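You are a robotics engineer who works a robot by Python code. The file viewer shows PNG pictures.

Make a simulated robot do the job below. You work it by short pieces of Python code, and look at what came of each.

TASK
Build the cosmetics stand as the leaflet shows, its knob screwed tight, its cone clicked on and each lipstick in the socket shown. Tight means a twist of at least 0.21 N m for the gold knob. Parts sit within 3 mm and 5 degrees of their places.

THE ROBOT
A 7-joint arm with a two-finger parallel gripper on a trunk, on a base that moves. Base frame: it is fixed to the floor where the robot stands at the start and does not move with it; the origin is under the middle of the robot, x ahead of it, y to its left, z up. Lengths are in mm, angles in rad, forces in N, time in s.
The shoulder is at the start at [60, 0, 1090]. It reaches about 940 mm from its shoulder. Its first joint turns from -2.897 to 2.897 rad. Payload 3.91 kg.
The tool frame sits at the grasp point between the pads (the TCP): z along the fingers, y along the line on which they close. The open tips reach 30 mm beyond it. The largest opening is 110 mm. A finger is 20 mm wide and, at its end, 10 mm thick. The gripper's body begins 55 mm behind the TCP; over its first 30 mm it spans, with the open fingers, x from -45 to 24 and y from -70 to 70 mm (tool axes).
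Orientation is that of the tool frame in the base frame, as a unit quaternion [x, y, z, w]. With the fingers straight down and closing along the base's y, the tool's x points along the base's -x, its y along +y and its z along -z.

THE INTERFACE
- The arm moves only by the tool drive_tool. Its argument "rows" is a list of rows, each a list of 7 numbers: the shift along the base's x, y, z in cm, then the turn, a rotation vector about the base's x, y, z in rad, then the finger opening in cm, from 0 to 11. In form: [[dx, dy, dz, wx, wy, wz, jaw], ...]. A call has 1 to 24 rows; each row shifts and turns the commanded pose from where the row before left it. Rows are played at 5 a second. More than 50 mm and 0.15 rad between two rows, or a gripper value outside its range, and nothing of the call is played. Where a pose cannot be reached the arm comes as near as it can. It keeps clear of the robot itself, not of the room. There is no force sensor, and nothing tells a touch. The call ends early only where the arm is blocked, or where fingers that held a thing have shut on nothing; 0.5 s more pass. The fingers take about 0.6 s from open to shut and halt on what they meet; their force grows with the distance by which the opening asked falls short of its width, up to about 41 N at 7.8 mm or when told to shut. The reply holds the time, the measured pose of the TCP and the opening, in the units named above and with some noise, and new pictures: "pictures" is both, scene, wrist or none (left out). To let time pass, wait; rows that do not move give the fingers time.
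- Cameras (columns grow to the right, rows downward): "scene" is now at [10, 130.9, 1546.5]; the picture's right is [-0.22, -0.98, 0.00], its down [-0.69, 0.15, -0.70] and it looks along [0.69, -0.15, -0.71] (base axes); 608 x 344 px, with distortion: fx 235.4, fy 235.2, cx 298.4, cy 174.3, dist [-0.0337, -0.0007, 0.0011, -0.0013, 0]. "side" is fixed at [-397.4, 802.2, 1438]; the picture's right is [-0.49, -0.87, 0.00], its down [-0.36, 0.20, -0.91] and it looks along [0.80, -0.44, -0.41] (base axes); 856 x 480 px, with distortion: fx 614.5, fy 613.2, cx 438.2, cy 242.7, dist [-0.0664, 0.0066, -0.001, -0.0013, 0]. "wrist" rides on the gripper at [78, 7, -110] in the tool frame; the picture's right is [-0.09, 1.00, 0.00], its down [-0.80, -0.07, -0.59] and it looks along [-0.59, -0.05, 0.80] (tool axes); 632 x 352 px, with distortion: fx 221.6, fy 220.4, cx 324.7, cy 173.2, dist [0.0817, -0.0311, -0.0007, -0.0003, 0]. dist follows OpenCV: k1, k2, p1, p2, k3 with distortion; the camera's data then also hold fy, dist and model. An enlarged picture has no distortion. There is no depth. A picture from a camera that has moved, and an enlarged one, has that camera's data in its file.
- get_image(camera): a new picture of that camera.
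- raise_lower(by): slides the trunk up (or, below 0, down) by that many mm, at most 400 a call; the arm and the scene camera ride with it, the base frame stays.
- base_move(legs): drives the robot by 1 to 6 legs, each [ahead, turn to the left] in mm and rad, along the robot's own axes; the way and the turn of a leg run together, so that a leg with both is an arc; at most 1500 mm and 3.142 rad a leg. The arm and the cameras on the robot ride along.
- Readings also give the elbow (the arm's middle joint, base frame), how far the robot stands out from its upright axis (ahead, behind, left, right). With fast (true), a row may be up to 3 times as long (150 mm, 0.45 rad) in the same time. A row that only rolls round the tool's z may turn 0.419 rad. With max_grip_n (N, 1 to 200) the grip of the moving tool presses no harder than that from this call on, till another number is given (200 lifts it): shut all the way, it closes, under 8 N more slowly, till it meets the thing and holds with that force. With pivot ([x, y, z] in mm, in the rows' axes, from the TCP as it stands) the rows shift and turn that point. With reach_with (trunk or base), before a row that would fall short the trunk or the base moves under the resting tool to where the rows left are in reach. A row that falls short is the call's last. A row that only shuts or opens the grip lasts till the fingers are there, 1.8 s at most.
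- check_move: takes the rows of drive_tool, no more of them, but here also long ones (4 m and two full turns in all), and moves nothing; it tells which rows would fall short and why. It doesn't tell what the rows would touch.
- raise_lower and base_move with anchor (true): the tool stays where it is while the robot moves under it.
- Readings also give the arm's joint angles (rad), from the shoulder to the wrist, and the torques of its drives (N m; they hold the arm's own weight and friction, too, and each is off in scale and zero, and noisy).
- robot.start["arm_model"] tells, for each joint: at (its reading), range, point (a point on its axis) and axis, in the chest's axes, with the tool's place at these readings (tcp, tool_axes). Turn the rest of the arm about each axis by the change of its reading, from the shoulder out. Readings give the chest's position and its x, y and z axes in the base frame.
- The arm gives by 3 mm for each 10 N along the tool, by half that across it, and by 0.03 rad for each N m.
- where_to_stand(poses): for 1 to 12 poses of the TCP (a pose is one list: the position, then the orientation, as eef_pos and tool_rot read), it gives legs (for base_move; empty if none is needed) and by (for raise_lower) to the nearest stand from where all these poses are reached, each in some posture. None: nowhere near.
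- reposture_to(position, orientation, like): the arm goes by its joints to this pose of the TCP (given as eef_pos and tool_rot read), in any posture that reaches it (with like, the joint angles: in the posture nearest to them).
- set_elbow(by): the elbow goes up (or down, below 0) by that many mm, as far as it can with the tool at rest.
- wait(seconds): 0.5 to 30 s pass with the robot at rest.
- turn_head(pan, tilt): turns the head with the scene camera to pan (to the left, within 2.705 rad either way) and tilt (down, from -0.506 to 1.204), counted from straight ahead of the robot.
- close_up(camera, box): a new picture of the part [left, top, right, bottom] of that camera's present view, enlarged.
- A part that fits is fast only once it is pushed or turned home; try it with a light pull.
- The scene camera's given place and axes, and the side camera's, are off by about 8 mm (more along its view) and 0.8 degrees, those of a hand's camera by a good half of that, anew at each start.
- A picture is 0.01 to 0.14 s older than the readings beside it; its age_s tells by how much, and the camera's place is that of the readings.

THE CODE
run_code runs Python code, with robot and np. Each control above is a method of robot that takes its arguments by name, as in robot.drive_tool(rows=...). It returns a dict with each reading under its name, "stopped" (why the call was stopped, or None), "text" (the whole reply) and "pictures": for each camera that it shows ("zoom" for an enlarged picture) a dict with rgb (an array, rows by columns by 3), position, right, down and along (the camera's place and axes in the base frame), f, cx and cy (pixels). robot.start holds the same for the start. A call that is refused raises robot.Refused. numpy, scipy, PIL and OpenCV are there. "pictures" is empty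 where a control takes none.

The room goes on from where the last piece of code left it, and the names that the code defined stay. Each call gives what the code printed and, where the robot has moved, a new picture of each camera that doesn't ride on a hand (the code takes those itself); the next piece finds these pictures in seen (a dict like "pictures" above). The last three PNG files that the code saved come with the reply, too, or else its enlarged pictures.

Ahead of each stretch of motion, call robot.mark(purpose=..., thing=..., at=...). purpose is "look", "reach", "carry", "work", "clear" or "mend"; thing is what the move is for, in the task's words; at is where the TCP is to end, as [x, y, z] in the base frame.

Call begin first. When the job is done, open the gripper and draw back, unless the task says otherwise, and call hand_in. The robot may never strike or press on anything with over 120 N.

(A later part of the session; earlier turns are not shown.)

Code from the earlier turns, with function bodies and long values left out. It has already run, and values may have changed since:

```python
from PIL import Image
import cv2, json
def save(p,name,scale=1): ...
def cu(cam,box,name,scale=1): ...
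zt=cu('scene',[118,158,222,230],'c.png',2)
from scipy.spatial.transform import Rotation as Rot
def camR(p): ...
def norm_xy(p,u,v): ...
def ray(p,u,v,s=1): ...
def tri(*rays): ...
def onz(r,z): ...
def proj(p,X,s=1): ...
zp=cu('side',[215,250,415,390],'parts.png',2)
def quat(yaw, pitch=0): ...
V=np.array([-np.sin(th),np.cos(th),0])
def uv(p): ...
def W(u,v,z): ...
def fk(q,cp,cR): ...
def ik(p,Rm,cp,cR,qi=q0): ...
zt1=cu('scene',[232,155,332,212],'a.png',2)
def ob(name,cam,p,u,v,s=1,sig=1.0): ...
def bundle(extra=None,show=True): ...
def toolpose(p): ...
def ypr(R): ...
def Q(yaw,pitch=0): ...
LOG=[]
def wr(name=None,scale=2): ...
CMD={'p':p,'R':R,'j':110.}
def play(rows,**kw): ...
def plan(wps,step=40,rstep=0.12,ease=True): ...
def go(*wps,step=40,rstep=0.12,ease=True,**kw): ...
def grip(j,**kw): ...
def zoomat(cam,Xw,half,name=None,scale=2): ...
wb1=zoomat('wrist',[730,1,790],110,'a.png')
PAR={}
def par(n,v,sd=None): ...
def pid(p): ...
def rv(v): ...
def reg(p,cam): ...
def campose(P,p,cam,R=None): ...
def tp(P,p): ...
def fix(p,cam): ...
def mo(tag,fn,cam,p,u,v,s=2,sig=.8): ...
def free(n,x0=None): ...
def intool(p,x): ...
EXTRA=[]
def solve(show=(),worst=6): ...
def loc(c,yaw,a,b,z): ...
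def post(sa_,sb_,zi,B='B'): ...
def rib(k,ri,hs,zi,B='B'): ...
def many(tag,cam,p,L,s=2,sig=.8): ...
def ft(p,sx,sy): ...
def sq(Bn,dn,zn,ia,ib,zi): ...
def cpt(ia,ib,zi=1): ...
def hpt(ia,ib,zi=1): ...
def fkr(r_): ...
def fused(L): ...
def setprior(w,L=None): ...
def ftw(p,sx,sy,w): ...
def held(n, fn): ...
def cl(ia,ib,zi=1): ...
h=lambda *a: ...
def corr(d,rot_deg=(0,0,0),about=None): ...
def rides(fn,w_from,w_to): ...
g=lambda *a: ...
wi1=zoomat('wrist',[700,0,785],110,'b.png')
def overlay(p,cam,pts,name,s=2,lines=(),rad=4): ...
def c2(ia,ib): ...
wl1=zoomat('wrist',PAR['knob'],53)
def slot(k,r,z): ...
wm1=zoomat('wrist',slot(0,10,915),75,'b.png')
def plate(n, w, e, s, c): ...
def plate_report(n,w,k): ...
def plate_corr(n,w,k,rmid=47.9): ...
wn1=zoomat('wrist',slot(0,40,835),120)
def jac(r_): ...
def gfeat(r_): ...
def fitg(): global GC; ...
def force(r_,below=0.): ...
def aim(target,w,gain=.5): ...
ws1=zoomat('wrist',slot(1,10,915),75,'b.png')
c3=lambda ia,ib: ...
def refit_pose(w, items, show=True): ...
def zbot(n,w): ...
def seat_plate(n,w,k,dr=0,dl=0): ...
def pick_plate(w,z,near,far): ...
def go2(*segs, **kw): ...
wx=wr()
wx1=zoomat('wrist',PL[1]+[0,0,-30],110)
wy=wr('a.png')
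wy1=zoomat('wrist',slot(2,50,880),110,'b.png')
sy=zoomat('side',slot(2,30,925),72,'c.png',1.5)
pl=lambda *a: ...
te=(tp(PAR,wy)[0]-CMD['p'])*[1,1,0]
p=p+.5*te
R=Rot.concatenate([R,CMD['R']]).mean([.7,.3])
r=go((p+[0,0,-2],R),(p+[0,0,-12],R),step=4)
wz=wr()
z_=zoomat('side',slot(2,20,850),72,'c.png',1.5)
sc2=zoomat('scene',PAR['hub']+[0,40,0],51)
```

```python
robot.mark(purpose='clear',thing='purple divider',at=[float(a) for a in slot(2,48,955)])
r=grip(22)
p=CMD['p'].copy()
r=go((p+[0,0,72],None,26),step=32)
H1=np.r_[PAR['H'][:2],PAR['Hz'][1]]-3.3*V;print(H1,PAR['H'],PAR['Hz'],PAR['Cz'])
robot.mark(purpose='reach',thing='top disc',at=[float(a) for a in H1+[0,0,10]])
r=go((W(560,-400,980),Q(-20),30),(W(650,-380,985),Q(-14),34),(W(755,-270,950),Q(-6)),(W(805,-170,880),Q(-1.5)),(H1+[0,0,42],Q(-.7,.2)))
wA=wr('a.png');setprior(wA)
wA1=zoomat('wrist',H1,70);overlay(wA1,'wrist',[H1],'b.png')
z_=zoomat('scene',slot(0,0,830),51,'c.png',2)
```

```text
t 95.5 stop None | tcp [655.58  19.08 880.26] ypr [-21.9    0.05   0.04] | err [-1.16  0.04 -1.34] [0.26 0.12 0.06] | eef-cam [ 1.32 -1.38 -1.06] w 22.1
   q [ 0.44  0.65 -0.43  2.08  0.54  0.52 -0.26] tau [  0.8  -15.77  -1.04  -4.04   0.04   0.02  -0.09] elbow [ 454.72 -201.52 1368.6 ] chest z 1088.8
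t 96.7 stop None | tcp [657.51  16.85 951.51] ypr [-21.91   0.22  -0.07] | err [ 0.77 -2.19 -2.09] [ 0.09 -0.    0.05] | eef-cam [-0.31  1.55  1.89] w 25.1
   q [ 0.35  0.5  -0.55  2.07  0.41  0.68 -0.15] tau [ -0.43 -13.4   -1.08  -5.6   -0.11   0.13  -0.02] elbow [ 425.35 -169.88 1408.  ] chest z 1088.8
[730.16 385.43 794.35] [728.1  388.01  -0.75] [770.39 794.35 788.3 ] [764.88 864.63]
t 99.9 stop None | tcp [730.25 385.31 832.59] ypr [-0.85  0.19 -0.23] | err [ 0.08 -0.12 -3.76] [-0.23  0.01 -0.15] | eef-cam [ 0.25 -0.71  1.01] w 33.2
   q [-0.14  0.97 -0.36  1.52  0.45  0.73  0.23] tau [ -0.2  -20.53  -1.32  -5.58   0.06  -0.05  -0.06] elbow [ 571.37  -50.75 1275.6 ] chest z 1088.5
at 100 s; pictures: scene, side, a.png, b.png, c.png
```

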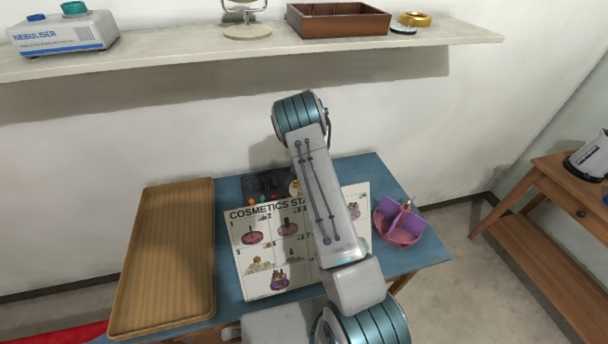

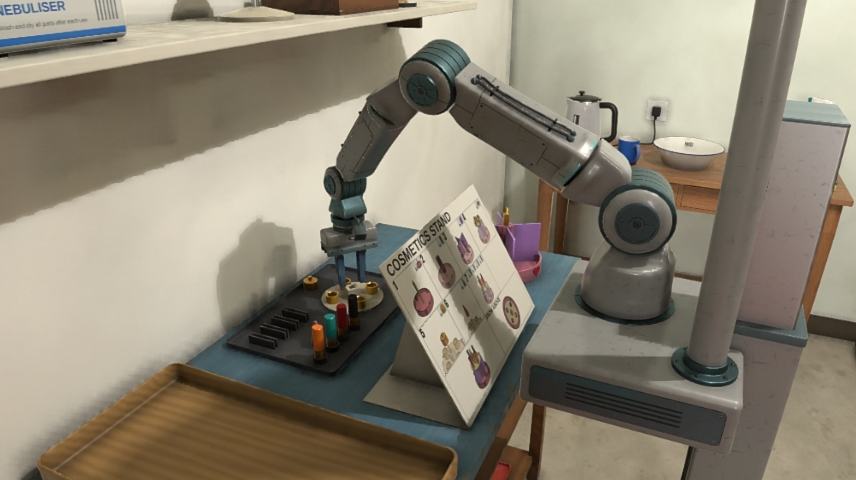

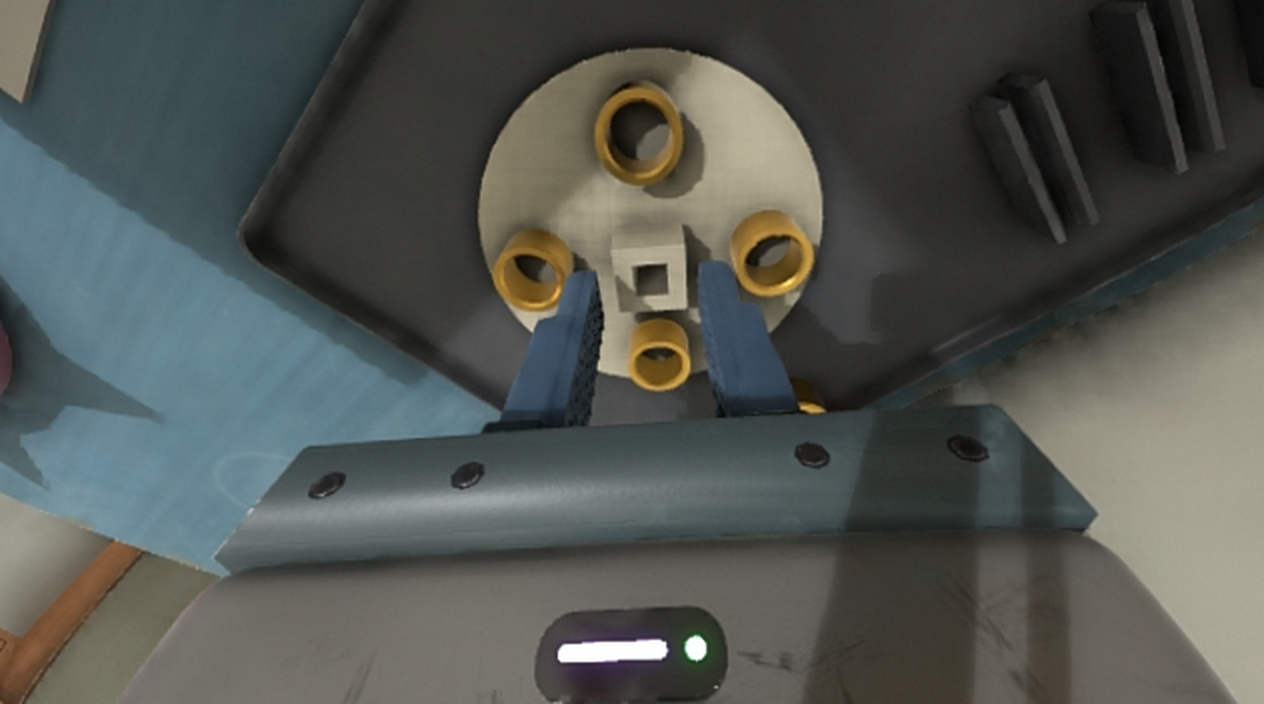

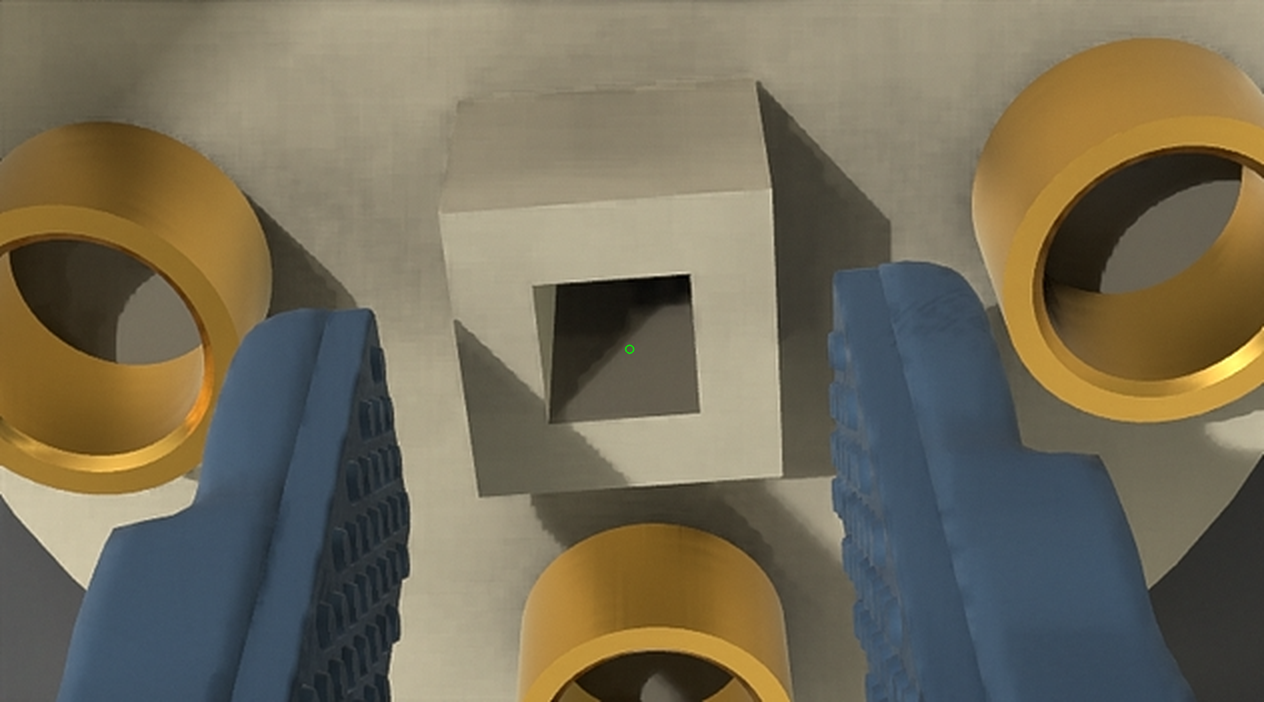

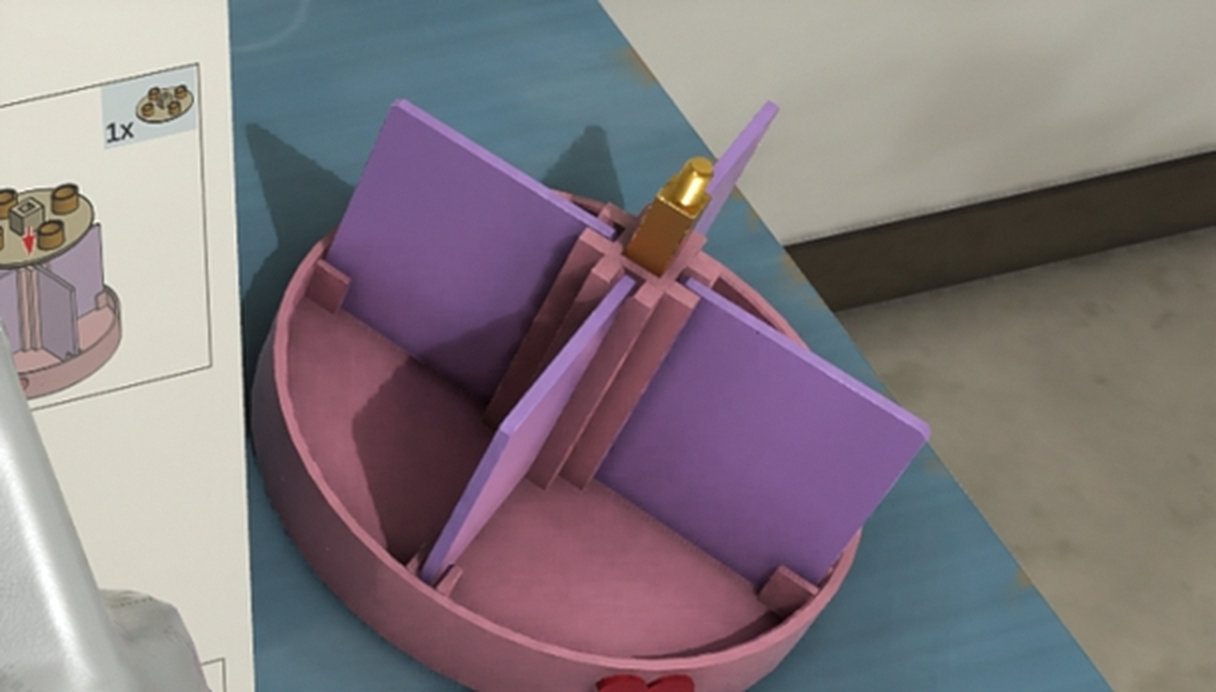

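```python
par('H2',[730,385,-.7]);h2=lambda ia,ib,zi=1:sq('H2','Hd','Hz',ia,ib,zi)
many('wA1_','wrist',wA1,[(h2(-2,-2),439,213),(h2(-2,2),772,188),(h2(2,2),781,476),(h2(2,-2),478,497),(h2(-1,-1),533,286),(h2(-1,1),690,274),(h2(1,1),699,412),(h2(1,-1),548,423),(h2(-2,2,0),756,80)])
solve(('H',),3);t,R=tp(PAR,wA);c=h2(0,0)(PAR);print(t,R.T@(c-t))
assert np.hypot(*(c-t)[:2])<3
r=go((aim(c+[0,0,11.5],wA,.6),Q(PAR['H2'][2],.1),33.2),step=14)
r=grip(0,max_grip_n=25);print(force(r,15));assert 23<r['gripper_width']<28
wB=wr();setprior(wB);t,R=tp(PAR,wB);print('hub in tool',R.T@(c-t))
robot.mark(purpose='carry',thing='top disc',at=[700.1,0.5,916])
p=CMD['p'].copy()
r=go((p+[0,0,30],None),(W(800,-185,895),Q(-3)),(W(745,-295,960),Q(-10)),(W(640,-400,980),Q(-18)),(slot(0,0,970),Q(-22,.1)))
wC=wr('a.png');setprior(wC);t,R=tp(PAR,wC)
wC1=zoomat('wrist',t+[0,0,-20],75,'b.png')
sC=zoomat('side',[700,0,925],72,'c.png',1.5)
```

```text
H [728.12 388.01  -0.75] sd [0.38 0.29 0.14]
Hz [770.46 794.29 788.26] sd [0.79 0.73 0.77]
Hd [ 6.32 13.   45.98] sd [0.04 0.05 0.17]
H2 [730.27 384.45  -1.32] sd [0.6  0.51 0.21]
rms 0.9344690551057068 [('sy_2', 'side', 4.9), ('wfR_0', 'wrist', 3.2), ('wfR_2', 'wrist', 2.7)]
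[729.89 384.17 832.78] [-0.32  0.42 38.49]
t 100.9 stop None | tcp [729.4  385.3  805.67] ypr [-1.33  0.26 -0.15] | err [-1.04  0.09 -2.27] [-0.15 -0.15 -0.01] | eef-cam [ 1.2  -2.1  -0.57] w 33.2
   q [-0.13  1.02 -0.34  1.51  0.46  0.69  0.23] tau [  0.79 -21.04  -1.38  -5.19   0.05  -0.03  -0.12] elbow [ 577.93  -56.63 1257.1 ] chest z 1088.5
t 101.8 stop None | tcp [729.41 385.54 805.57] ypr [-1.33  0.26 -0.13] | err [-1.03  0.33 -2.36] [-0.14 -0.16 -0.01] | eef-cam [ 1.29 -2.14 -0.57] w 25.8
   q [-0.13  1.02 -0.34  1.51  0.46  0.69  0.23] tau [  0.79 -20.33  -1.1   -5.54   0.07   0.06  -0.1 ] elbow [ 577.93  -56.63 1257.1 ] chest z 1088.5
[ 0.04 -0.25  1.28]
hub in tool [-0.57  0.4  10.22]
t 105.1 stop None | tcp [698.44   2.06 968.81] ypr [-22.02   0.01   0.04] | err [-1.69  1.57 -1.19] [ 0.07  0.07 -0.02] | eef-cam [ 0.06 -1.46  0.49] w 25.8
   q [ 0.38  0.56 -0.56  1.9   0.41  0.79 -0.15] tau [ -0.46 -14.89  -1.94  -6.1   -0.01   0.07  -0.07] elbow [ 437.25 -186.55 1396.7 ] chest z 1089.1
at 105 s; pictures: scene, side, a.png, b.png, c.png
```

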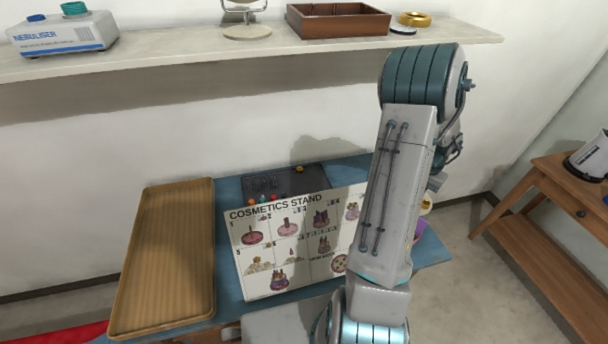

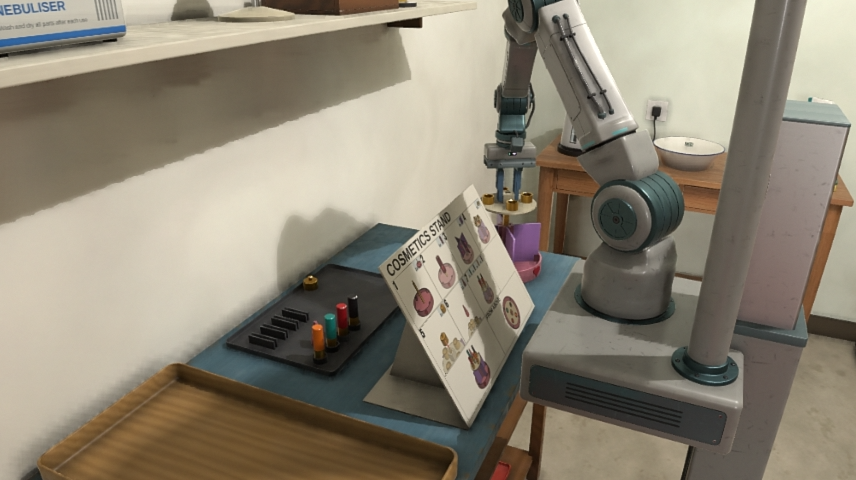

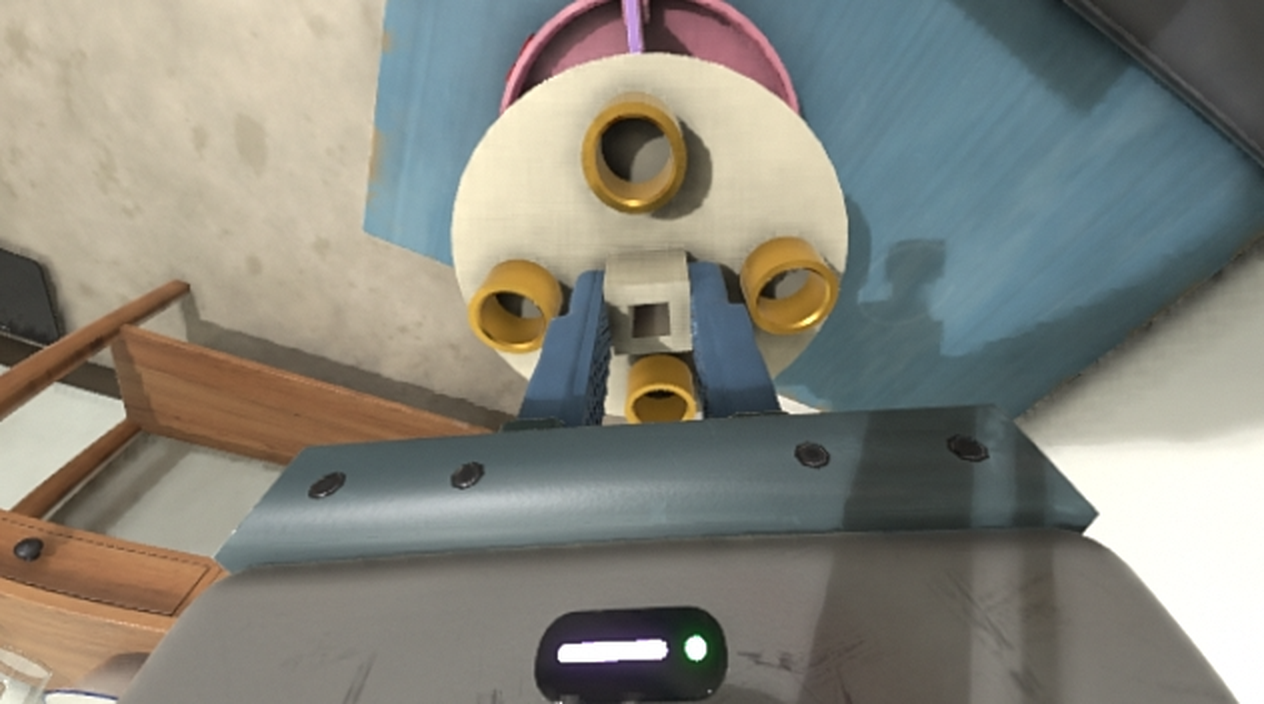

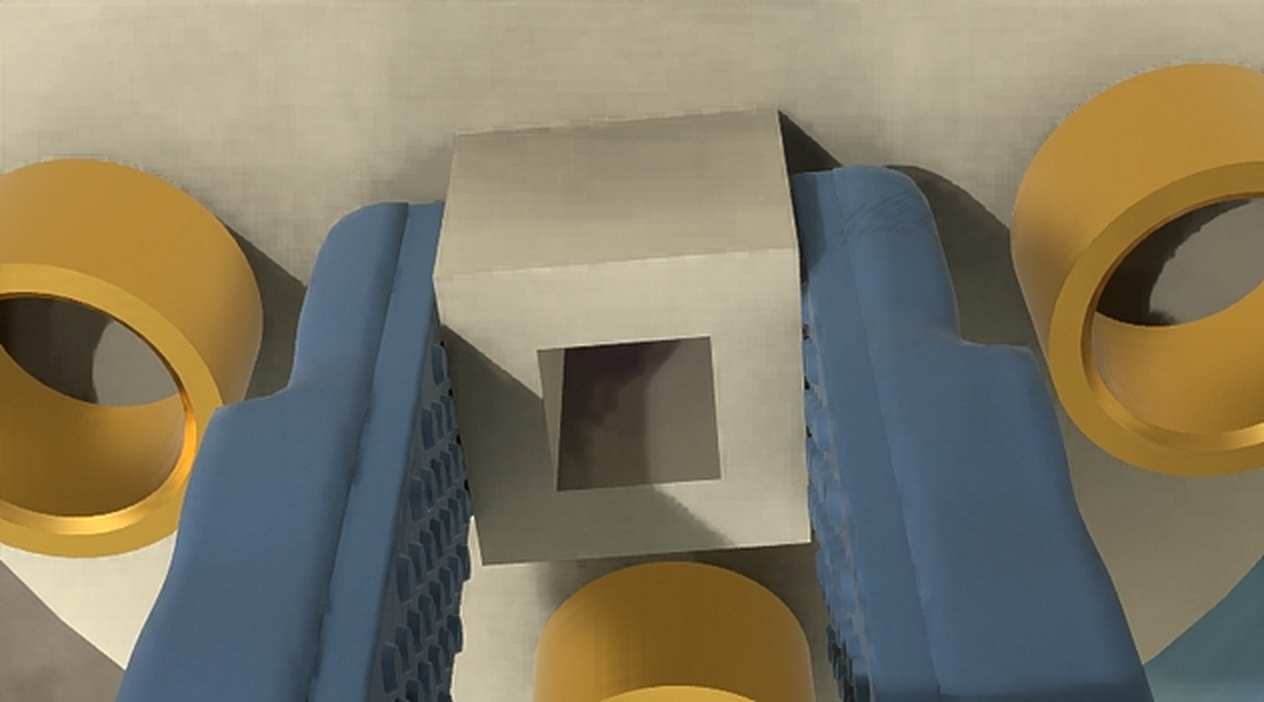

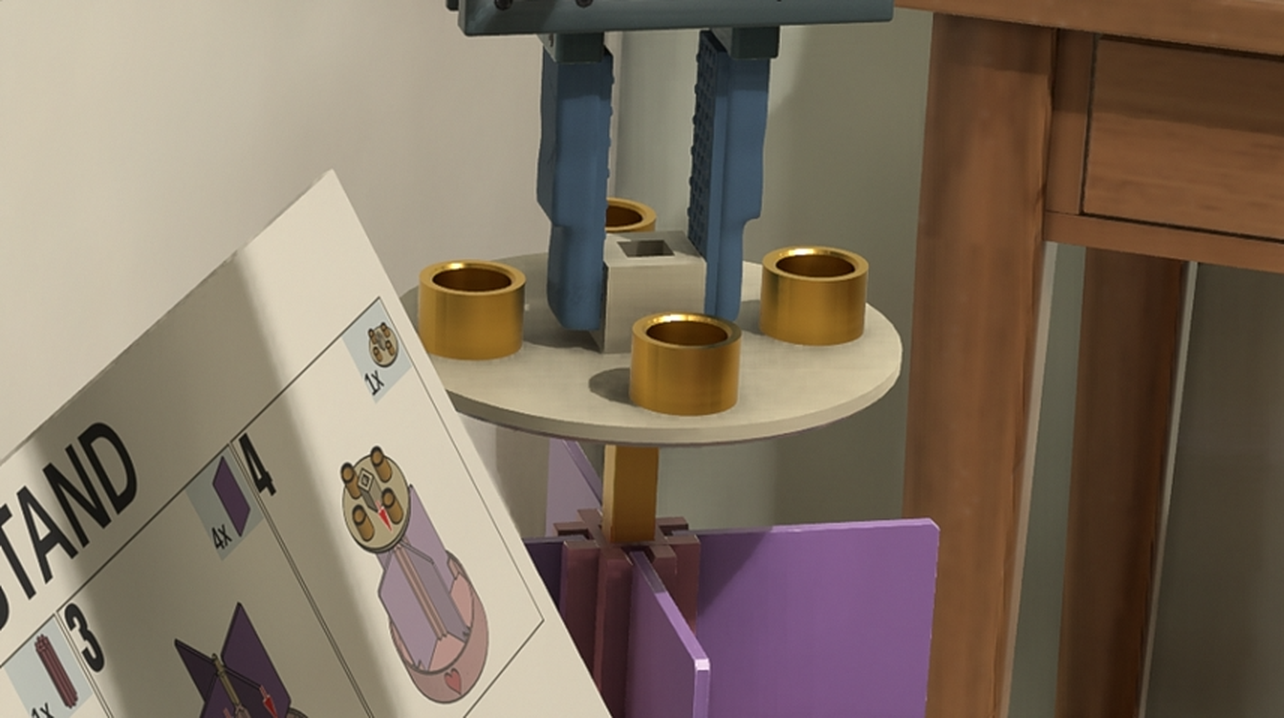

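```python
from scipy.ndimage import map_coordinates, gaussian_filter
def rim_points(z,Rr=90.5,zt=797,rng=14,thr=35):
    q=fix(z,'wrist');im=z['rgb'].astype(float);ch=gaussian_filter(im[...,0]-(im[...,1]+im[...,2])/2,.6);out=[]
    for a in np.arange(0,360,3.):
        c=proj(q,np.array([loc(PAR['B'],a,Rr,0,zt),loc(PAR['B'],a+.5,Rr,0,zt),loc(PAR['B'],a,Rr+1,0,zt)]));t_=c[1]-c[0];n=np.array([t_[1],-t_[0]])/np.linalg.norm(t_);n*=np.sign(n@(c[2]-c[0]))
        s=np.arange(-rng,rng+.1,.25);P_=c[0]+s[:,None]*n
        if P_.min()<1 or P_[:,0].max()>im.shape[1]-2 or P_[:,1].max()>im.shape[0]-2: continue
        v=map_coordinates(ch,P_.T[::-1],order=1);rr=map_coordinates(im[...,0],P_.T[::-1],order=3);g_=-np.gradient(v);i=g_.argmax()
        if i<14 or i>len(s)-15 or not(v[i-12]>25 and v[i+12]<-15): continue
        g2=np.clip(-np.gradient(rr)[i-8:i+9],0,None)**2;out.append((P_[i-8:i+9]*g2[:,None]).sum(0)/g2.sum())
    return np.array(out)
RIM=[]
def addrim(z,sig=1.5):
    pts=rim_points(z,*(PAR['rim']),rng=8);print(len(pts),end=' ')
    if len(pts)==0: return pts
    d=np.array([np.r_[norm_xy(z,*a),1] for a in pts]);p={'position':np.array(z['position'])};R0=camR(z);f_=z['f']
    def e(P):
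        o,R=campose(P,p,'wrist',R0);D=d@R.T;k=(P['rim'][1]-o[2])/D[:,2];X_=o+D*k[:,None]
        return (np.hypot(*(X_[:,:2]-P['B'][:2]).T)-P['rim'][0])/k*f_/sig
    EXTRA.append(e);RIM.append(e);return pts
par('rim',[90.5,797])
for z in (wi1,wn1,wb1,wm1,ws1): addrim(z)
solve(('rim','B'),3);print([round(float(np.std(e(PAR))*1.5),2) for e in RIM],[round(float(np.mean(e(PAR))*1.5),2) for e in RIM])
wC2=robot.close_up(camera='wrist',box=[245,0,405,70])['pictures']['zoom']
pts=addrim(wC2,1.)
im=overlay(wC2,'wrist',[rib(2,1,-3,1)(PAR),rib(2,1,3,1)(PAR)],None)
for a in pts: cv2.circle(im,(int(a[0]*2+1),int(a[1]*2+1)),2,(255,255,0),-1)
Image.fromarray(im).save('a.png')
```

```text
48 30 51 21 21 B [700.12   0.49 -22.01] sd [0.22 0.18 0.07]
Bz [777.   794.41 905.34 919.45] sd [0.74 0.7  0.59 0.59]
Bd [ 5.91 74.6  86.47  6.32  2.52] sd [0.02 0.12 0.14 0.03 0.1 ]
rim [ 90.49 794.54] sd [0.24 0.85]
rms 0.9412273783761057 [('sy_2', 'side', 4.9), ('wfR_0', 'wrist', 3.2), ('wfR_2', 'wrist', 2.7)]
[0.21, 0.43, 0.19, 0.23, 0.26] [-0.02, 0.11, 0.13, -0.31, -0.06]
34
at 105 s; pictures: a.png
```

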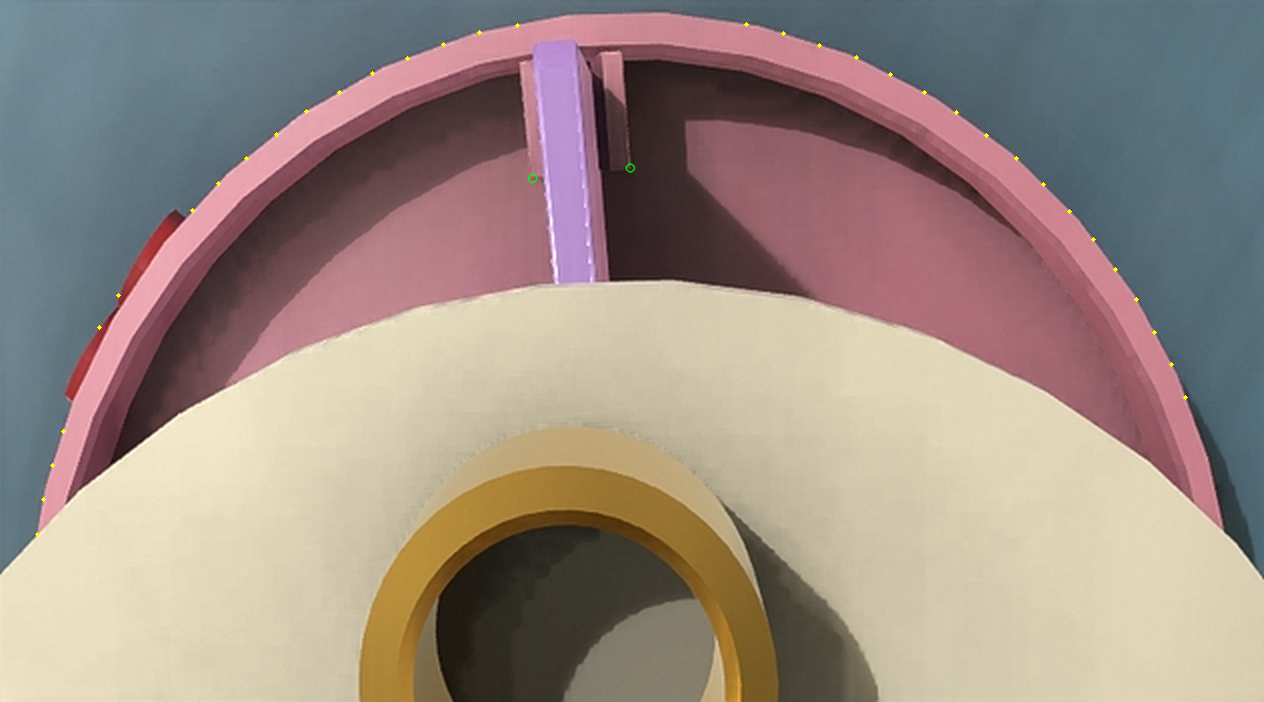

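```python
def hl(ia,ib,zi=1): return lambda P:(np.sign(ia)*P['Hd'][abs(ia)-1],np.sign(ib)*P['Hd'][abs(ib)-1],(P['Hz'][zi] if zi>=0 else P['Hz'][0]-5)-P['Hz'][1])
par('hH',[699,1,958,-22,0,0]);h=lambda *a:held('hH',hl(*a))
many('wC1_','wrist',wC1,[(h(-2,-2),436,279),(h(-2,2),797,247),(h(2,2),810,542),(h(2,-2),483,564),(h(-1,-1),537,349),(h(-1,1),710,336),(h(1,1),721,477),(h(1,-1),557,491),(h(-2,-2,0),456,132),(h(-2,2,0),777,109)])
many('wC2_','wrist',wC2,[(rib(2,2,3,1),520,61),(rib(2,2,-3,1),622,51),(rib(2,1,-3,1),630,168)])
many('sC_','side',sC,[(h(0,0),646,247),(h(0,3,2),472,277),(h(0,-3,2),815,262),(h(-3,0,2),686,331)],1.5)
solve(('hH','Hz','Hd'),4);t,R=tp(PAR,wC);d=h(0,0,-1)(PAR)-post(0,0,2)(PAR);te=t-CMD['p'];print('hole-post',d,'track',te)
assert np.hypot(*d[:2])<4
p,R=corr((-d+.4*te)*[1,1,0],(-.5*PAR['hH'][4],-.5*PAR['hH'][5],PAR['B'][2]-PAR['hH'][3]),[0,0,-40])
r=go((p+[0,0,-7],R),(p+[0,0,-d[2]+3.5],R),step=7)
wD=wr();setprior(wD);wD2=robot.close_up(camera='wrist',box=[235,0,415,80])['pictures']['zoom'];pts=addrim(wD2,1.)
solve((),2);g=lambda *a:rides(held('hH',hl(*a)),wC,wD)
print('hole-post',g(0,0,-1)(PAR)-post(0,0,2)(PAR),'top',g(0,0)(PAR)-post(0,0,2)(PAR),ypr(Rot.from_matrix(tp(PAR,wD)[1])))
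sD=zoomat('side',[700,0,925],72);overlay(sD,'side',[g(*a)(PAR) for a in [(0,0),(0,3,2),(0,-3,2),(-3,0,2),(-2,2),(-2,-2)]],'c.png',1.5)
overlay(wD2,'wrist',[rib(2,1,-3,1)(PAR),rib(2,2,3,1)(PAR),rib(2,2,-3,1)(PAR)],'a.png');
```

```text
Hz [770.48 794.4  788.17] sd [0.77 0.72 0.72]
Hd [ 6.33 12.99 45.99] sd [0.03 0.04 0.14]
hH [698.4    0.83 957.62 -21.95   0.11   0.34] sd [0.35 0.25 0.64 0.21 0.24 0.29]
rms 0.9430527000732809 [('sy_2', 'side', 5.0), ('wfR_0', 'wrist', 3.2), ('wfR_2', 'wrist', 2.7), ('wc2_6', 'wrist', 2.5)]
hole-post [-1.91  0.41 23.37] track [-1.87  0.34 -1.72]
t 106.4 stop None | tcp [701.76  -0.05 947.62] ypr [-22.04   0.09   0.02] | err [ 0.6  -0.29 -2.51] [0.08 0.17 0.02] | eef-cam [ 0.24 -0.55 -0.72] w 25.8
   q [ 0.41  0.6  -0.53  1.9   0.43  0.75 -0.18] tau [  0.5  -16.92  -1.72  -5.56   0.     0.15  -0.11] elbow [ 449.05 -195.33 1385.3 ] chest z 1089.1
28 rms 0.942911081668269 [('sy_2', 'side', 5.0), ('wfR_0', 'wrist', 3.1)]
hole-post [ 1.35 -1.03  2.33] top [ 1.54 -1.05 31.26] [-22.03  -0.06   0.03]
at 106 s; pictures: scene, side, c.png, a.png
```

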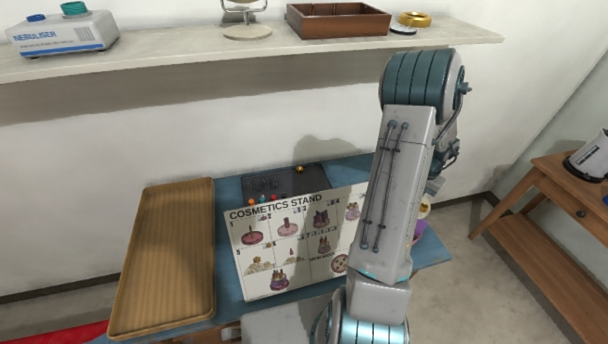

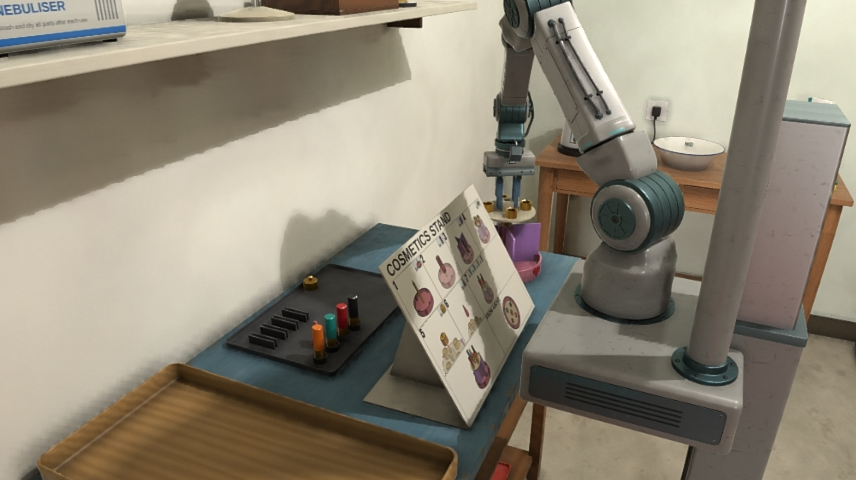

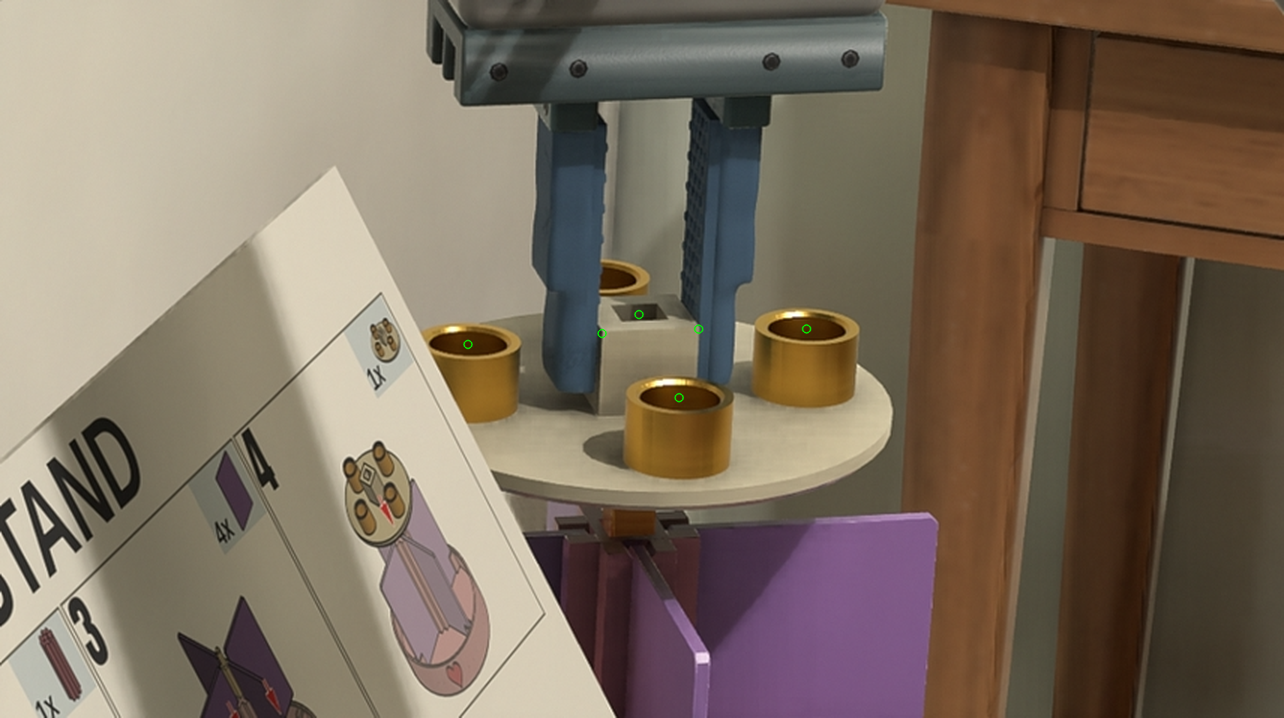

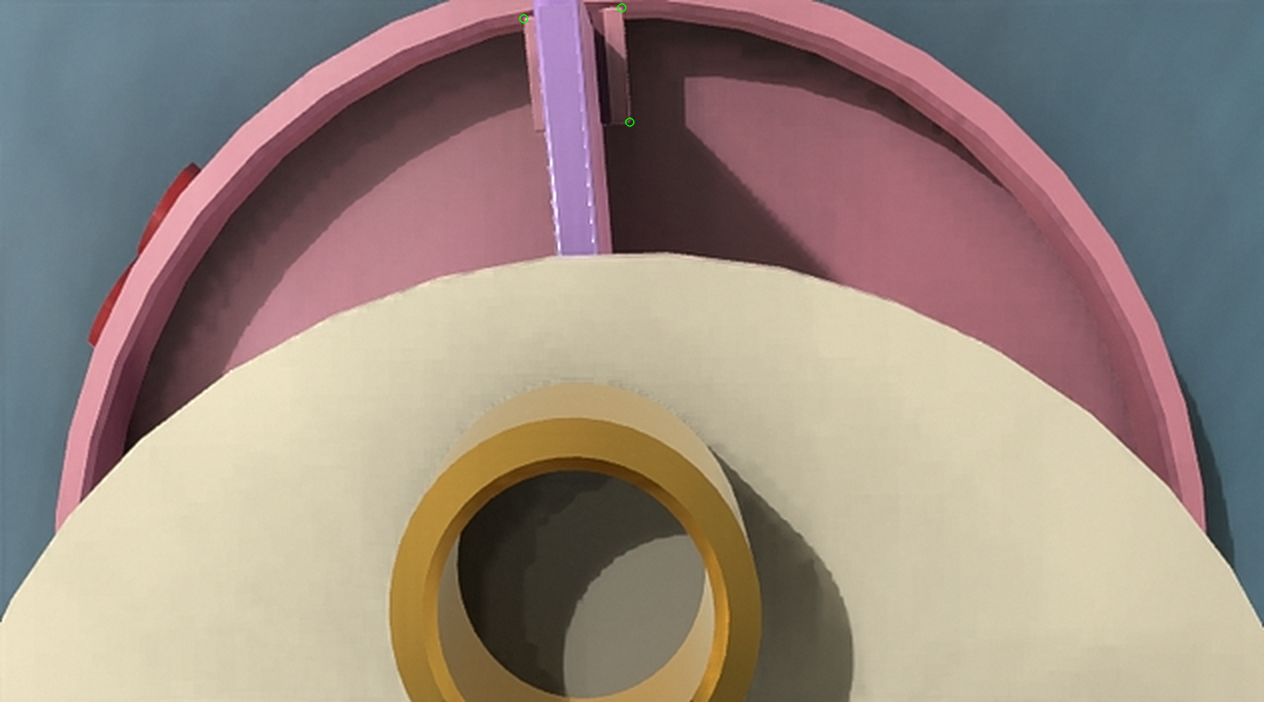

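```python
many('sD_','side',sD,[(g(0,0),639,312),(g(0,3,2),468,341),(g(0,-3,2),807,326),(g(-3,0,2),679,395)],1.5)
many('wD2_','wrist',wD2,[(rib(2,2,3,1),525,19),(rib(2,2,-3,1),622,8),(rib(2,1,-3,1),630,122)])
solve((),2);d=g(0,0,-1)(PAR)-post(0,0,2)(PAR);print(d)
p=CMD['p']-d*[.9,.9,0]
r=go((p+[0,0,-.5],None),(p+[0,0,-1.5],None),(p+[0,0,-d[2]-3.5],None),step=1.8,ease=False);F=force(r,40);print(F)
```

```text
rms 0.9375945753328829 [('sy_2', 'side', 5.0), ('wfR_0', 'wrist', 3.2)]
[ 1.23 -1.03  2.93]
t 107.7 stop None | tcp [699.93   0.48 941.8 ] ypr [-22.05   0.     0.06] | err [-0.13 -0.69 -1.9 ] [0.15 0.24 0.02] | eef-cam [0.27 0.02 0.8 ] w 25.8
   q [ 0.41  0.61 -0.53  1.91  0.44  0.74 -0.18] tau [  0.26 -16.38  -1.43  -5.38   0.07  -0.06  -0.08] elbow [ 449.86 -197.51 1384.5 ] chest z 1089.1
[-0.1  -0.06  0.19]
at 108 s; pictures: scene, side
```

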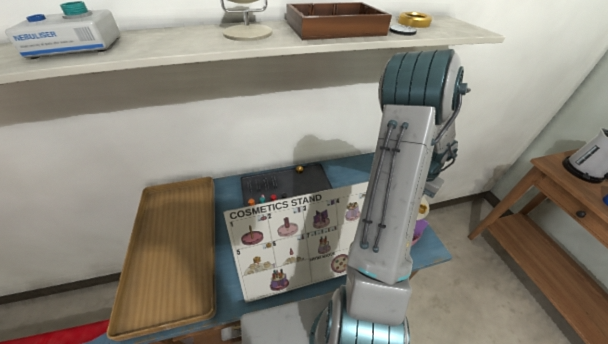

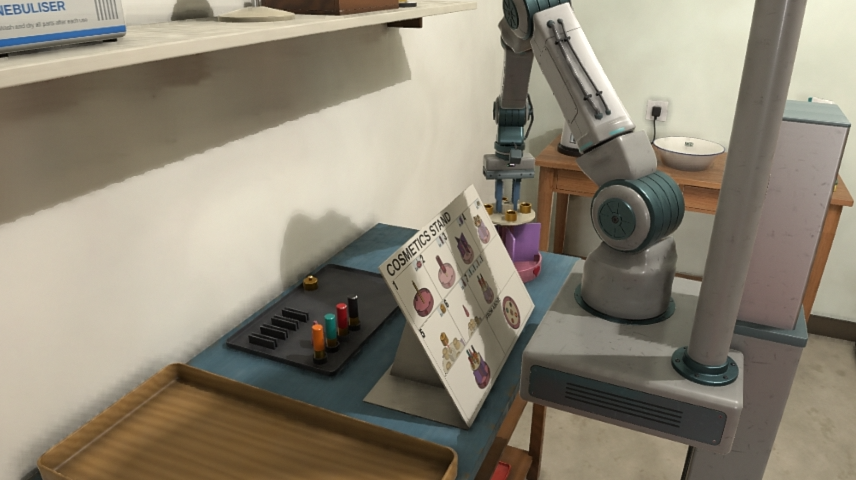

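```python
r=go((CMD['p']+[0,0,-27],None),step=6);print(force(r,40))
wE=wr();setprior(wE);t,R=tp(PAR,wE)
wE1=zoomat('wrist',t+[0,0,-12],60,'a.png');sE=zoomat('side',[700,0,895],72,'c.png',1.5)
save(wl1,'b.png',2)
```

```text
t 109.3 stop None | tcp [699.67   0.89 917.44] ypr [-21.97   0.18   0.03] | err [-0.39 -0.28  0.74] [0.06 0.08 0.09] | eef-cam [ 0.93 -0.49 -0.44] w 25.8
   q [ 0.43  0.65 -0.49  1.92  0.47  0.68 -0.21] tau [  0.53 -13.22  -0.99  -4.81   0.01  -0.17  -0.09] elbow [ 457.34 -206.42 1372.9 ] chest z 1089.3
[-0.85  0.5   6.44]
at 109 s; pictures: scene, side, a.png, c.png, b.png
```

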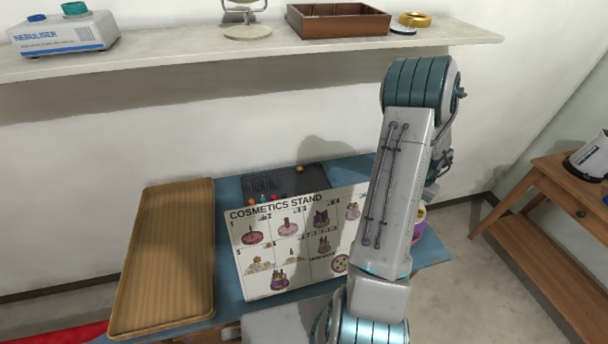

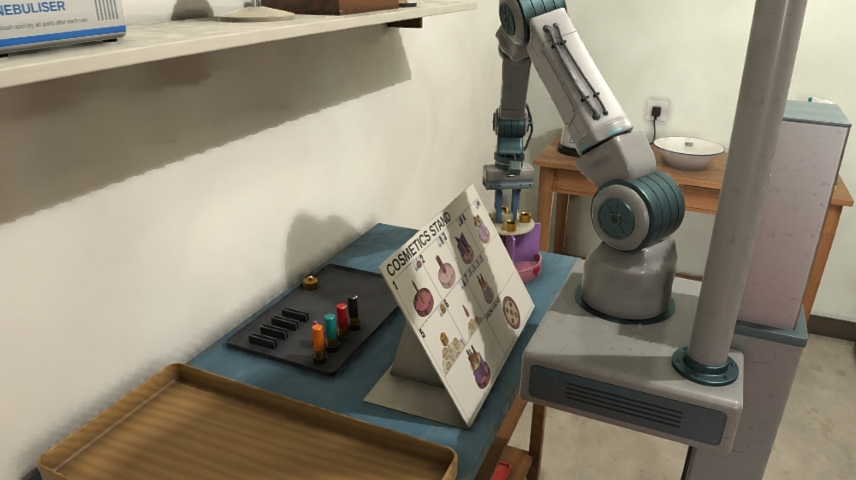

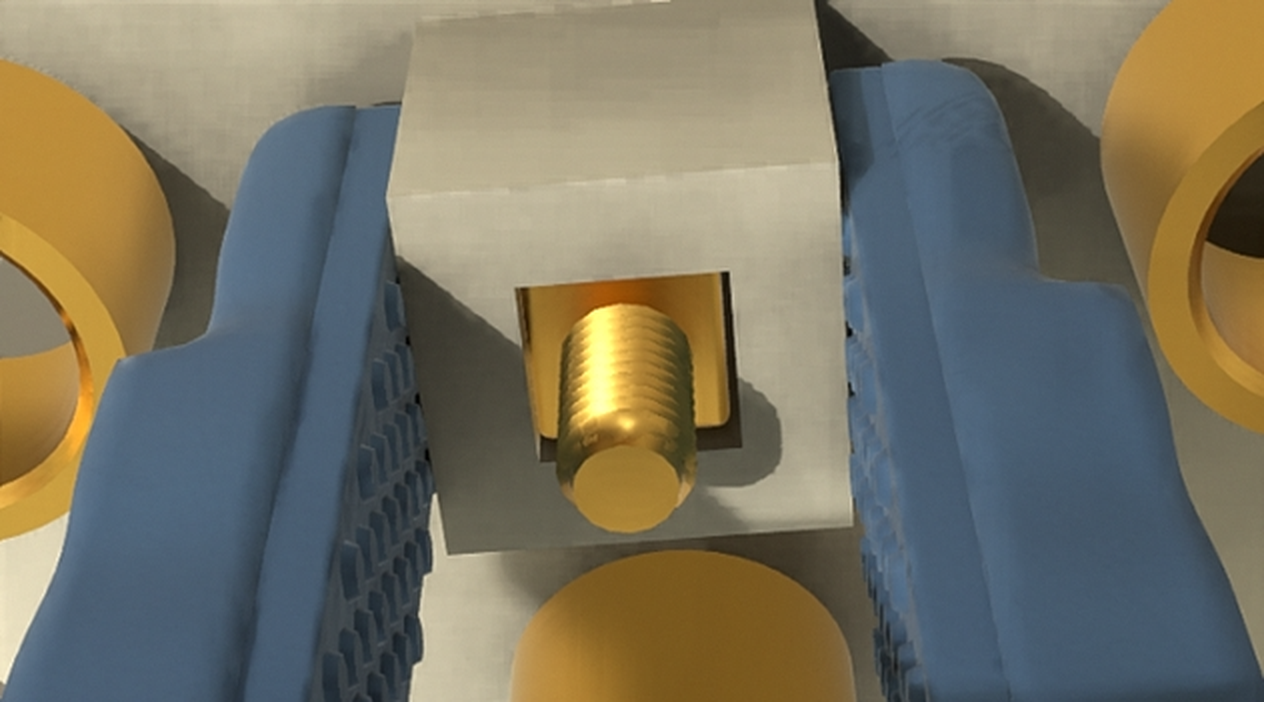

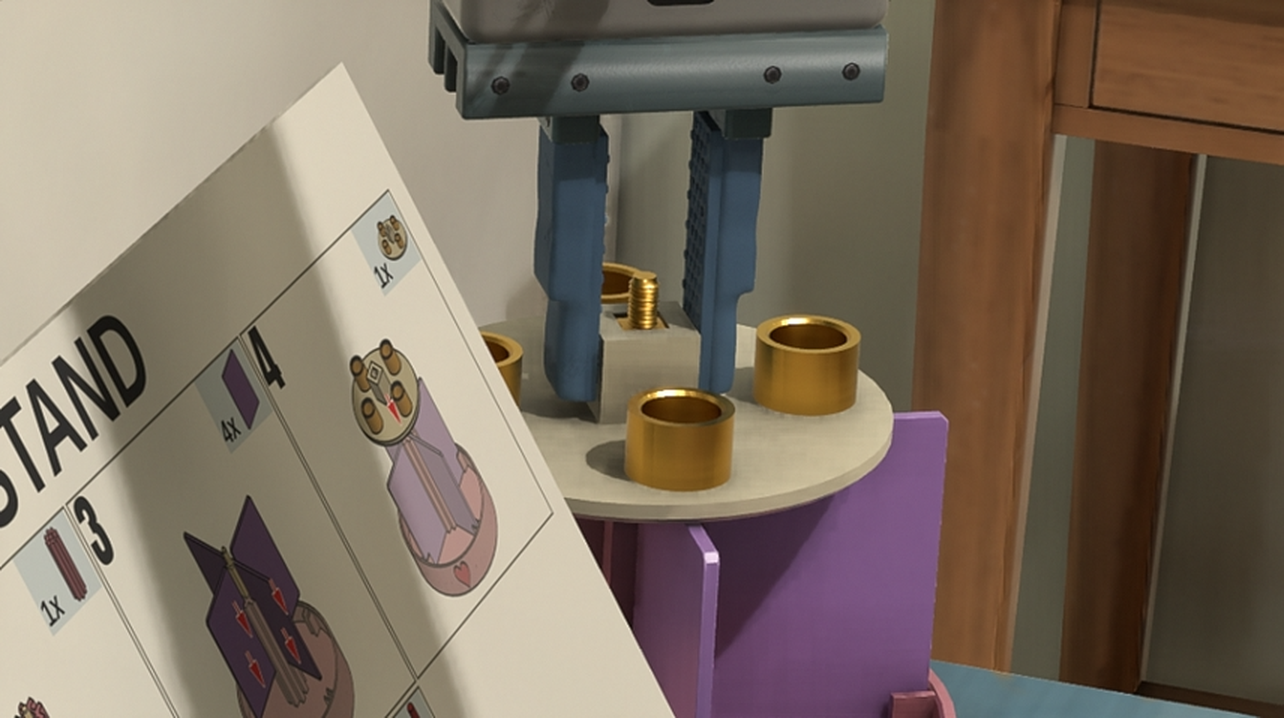

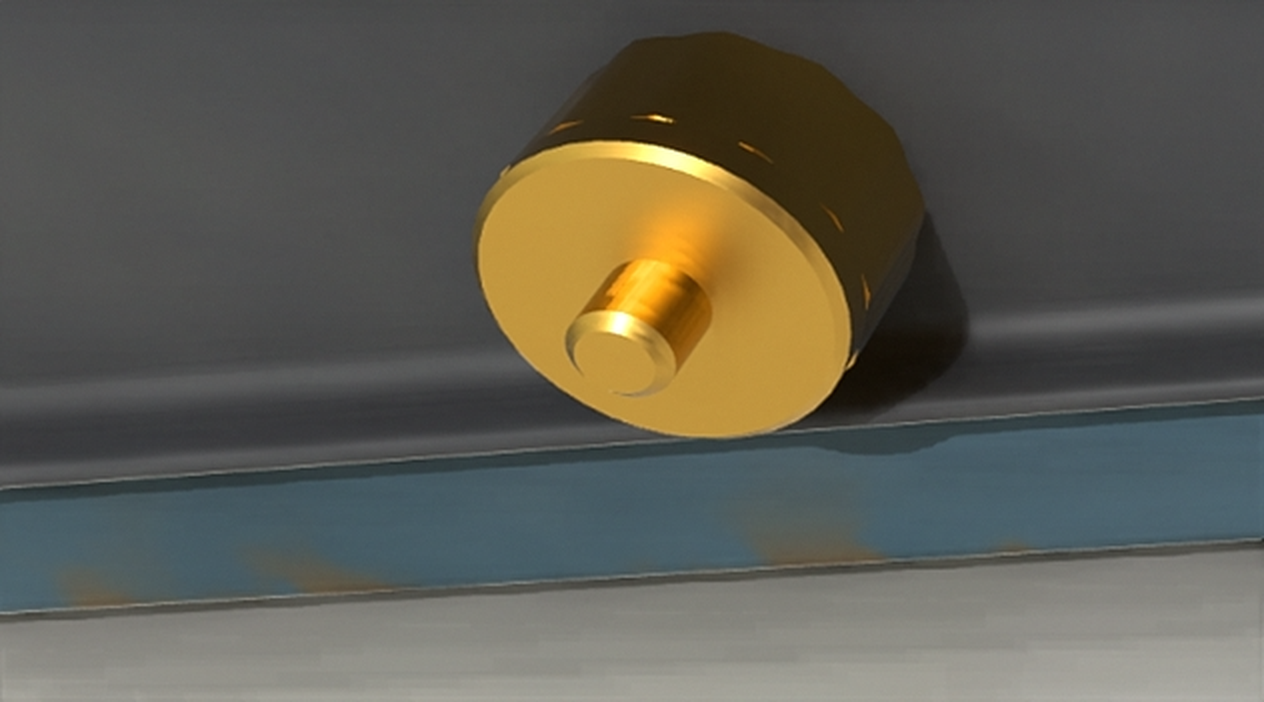

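```python
for a,b,c in [((144,172),(160,553),(155,418)),((245,155),(250,489),(248,363)),((343,136),(336,426),(335,312))]:
    x,e=tri(ray(fix(zt1,'scene'),*a,2),ray(fix(zp,'side'),*b,2),ray(fix(zt,'scene'),*c,2));print('wall',uv(x),e)
print('table edge',uv(onz(ray(fix(wl1,'wrist'),700,572,2),761)),uv(PAR['tb']))
q=fix(wl1,'wrist');tip=onz(ray(q,617,362,2),PAR['knob'][2]);print(tip,PAR['knob'],uv(tip))
def circ(c,r,z,n=60): return [np.array([c[0]+r*np.cos(a),c[1]+r*np.sin(a),z]) for a in np.linspace(0,2*np.pi,n)]
zk=PAR['knob'][2]
overlay(wl1,'wrist',[],'a.png',lines=[circ(tip,13,zk-8),circ(tip,14.3,zk-28),circ(tip,4,zk-8)])
K1=PAR['knob']-3.8*V
for pit in (0,5):
    rows,*_=plan([(CMD['p']+[0,0,50],None,36),(W(700,-350,965),Q(5)),(W(880,-190,880),Q(34,pit)),([*K1[:2],800],Q(37.7,pit))],step=100,rstep=.4)
    print(robot.check_move(rows=[[float(a) for a in b] for b in rows])['text'])
r_=LOG[-1][0];cR=np.array(r_['chest axes']).T
q_,e=ik(np.r_[K1[:2],800],Q(37.7).as_matrix(),r_['chest position'],cR);print(q_,e,[uv(a) for a in fk(q_,r_['chest position'],cR)[2][3:6]])
```

```text
wall [996.64  83.1  774.17] [0.63 0.06 0.66]
wall [995.84  44.6  774.4 ] [0.76 0.06 0.73]
wall [994.03   6.94 776.06] [1.07 0.18 0.92]
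table edge [ 974.11 -186.61  761.  ] [ 966.25 -583.85  758.49]
[823.94 451.77 792.74] [823.08 452.17 792.74] [ 925.77 -160.97  792.74]
every row is in reach
every row is in reach
[ 0.08  1.3  -0.    0.81  0.    1.03 -0.12] 2.3449767282571195e-12 [array([ 609.02, -120.84, 1153.4 ]), array([ 723.4 , -136.46, 1127.95]), array([ 925.37, -163.96, 1005.  ])]
at 109 s; pictures: scene, side, a.png
```

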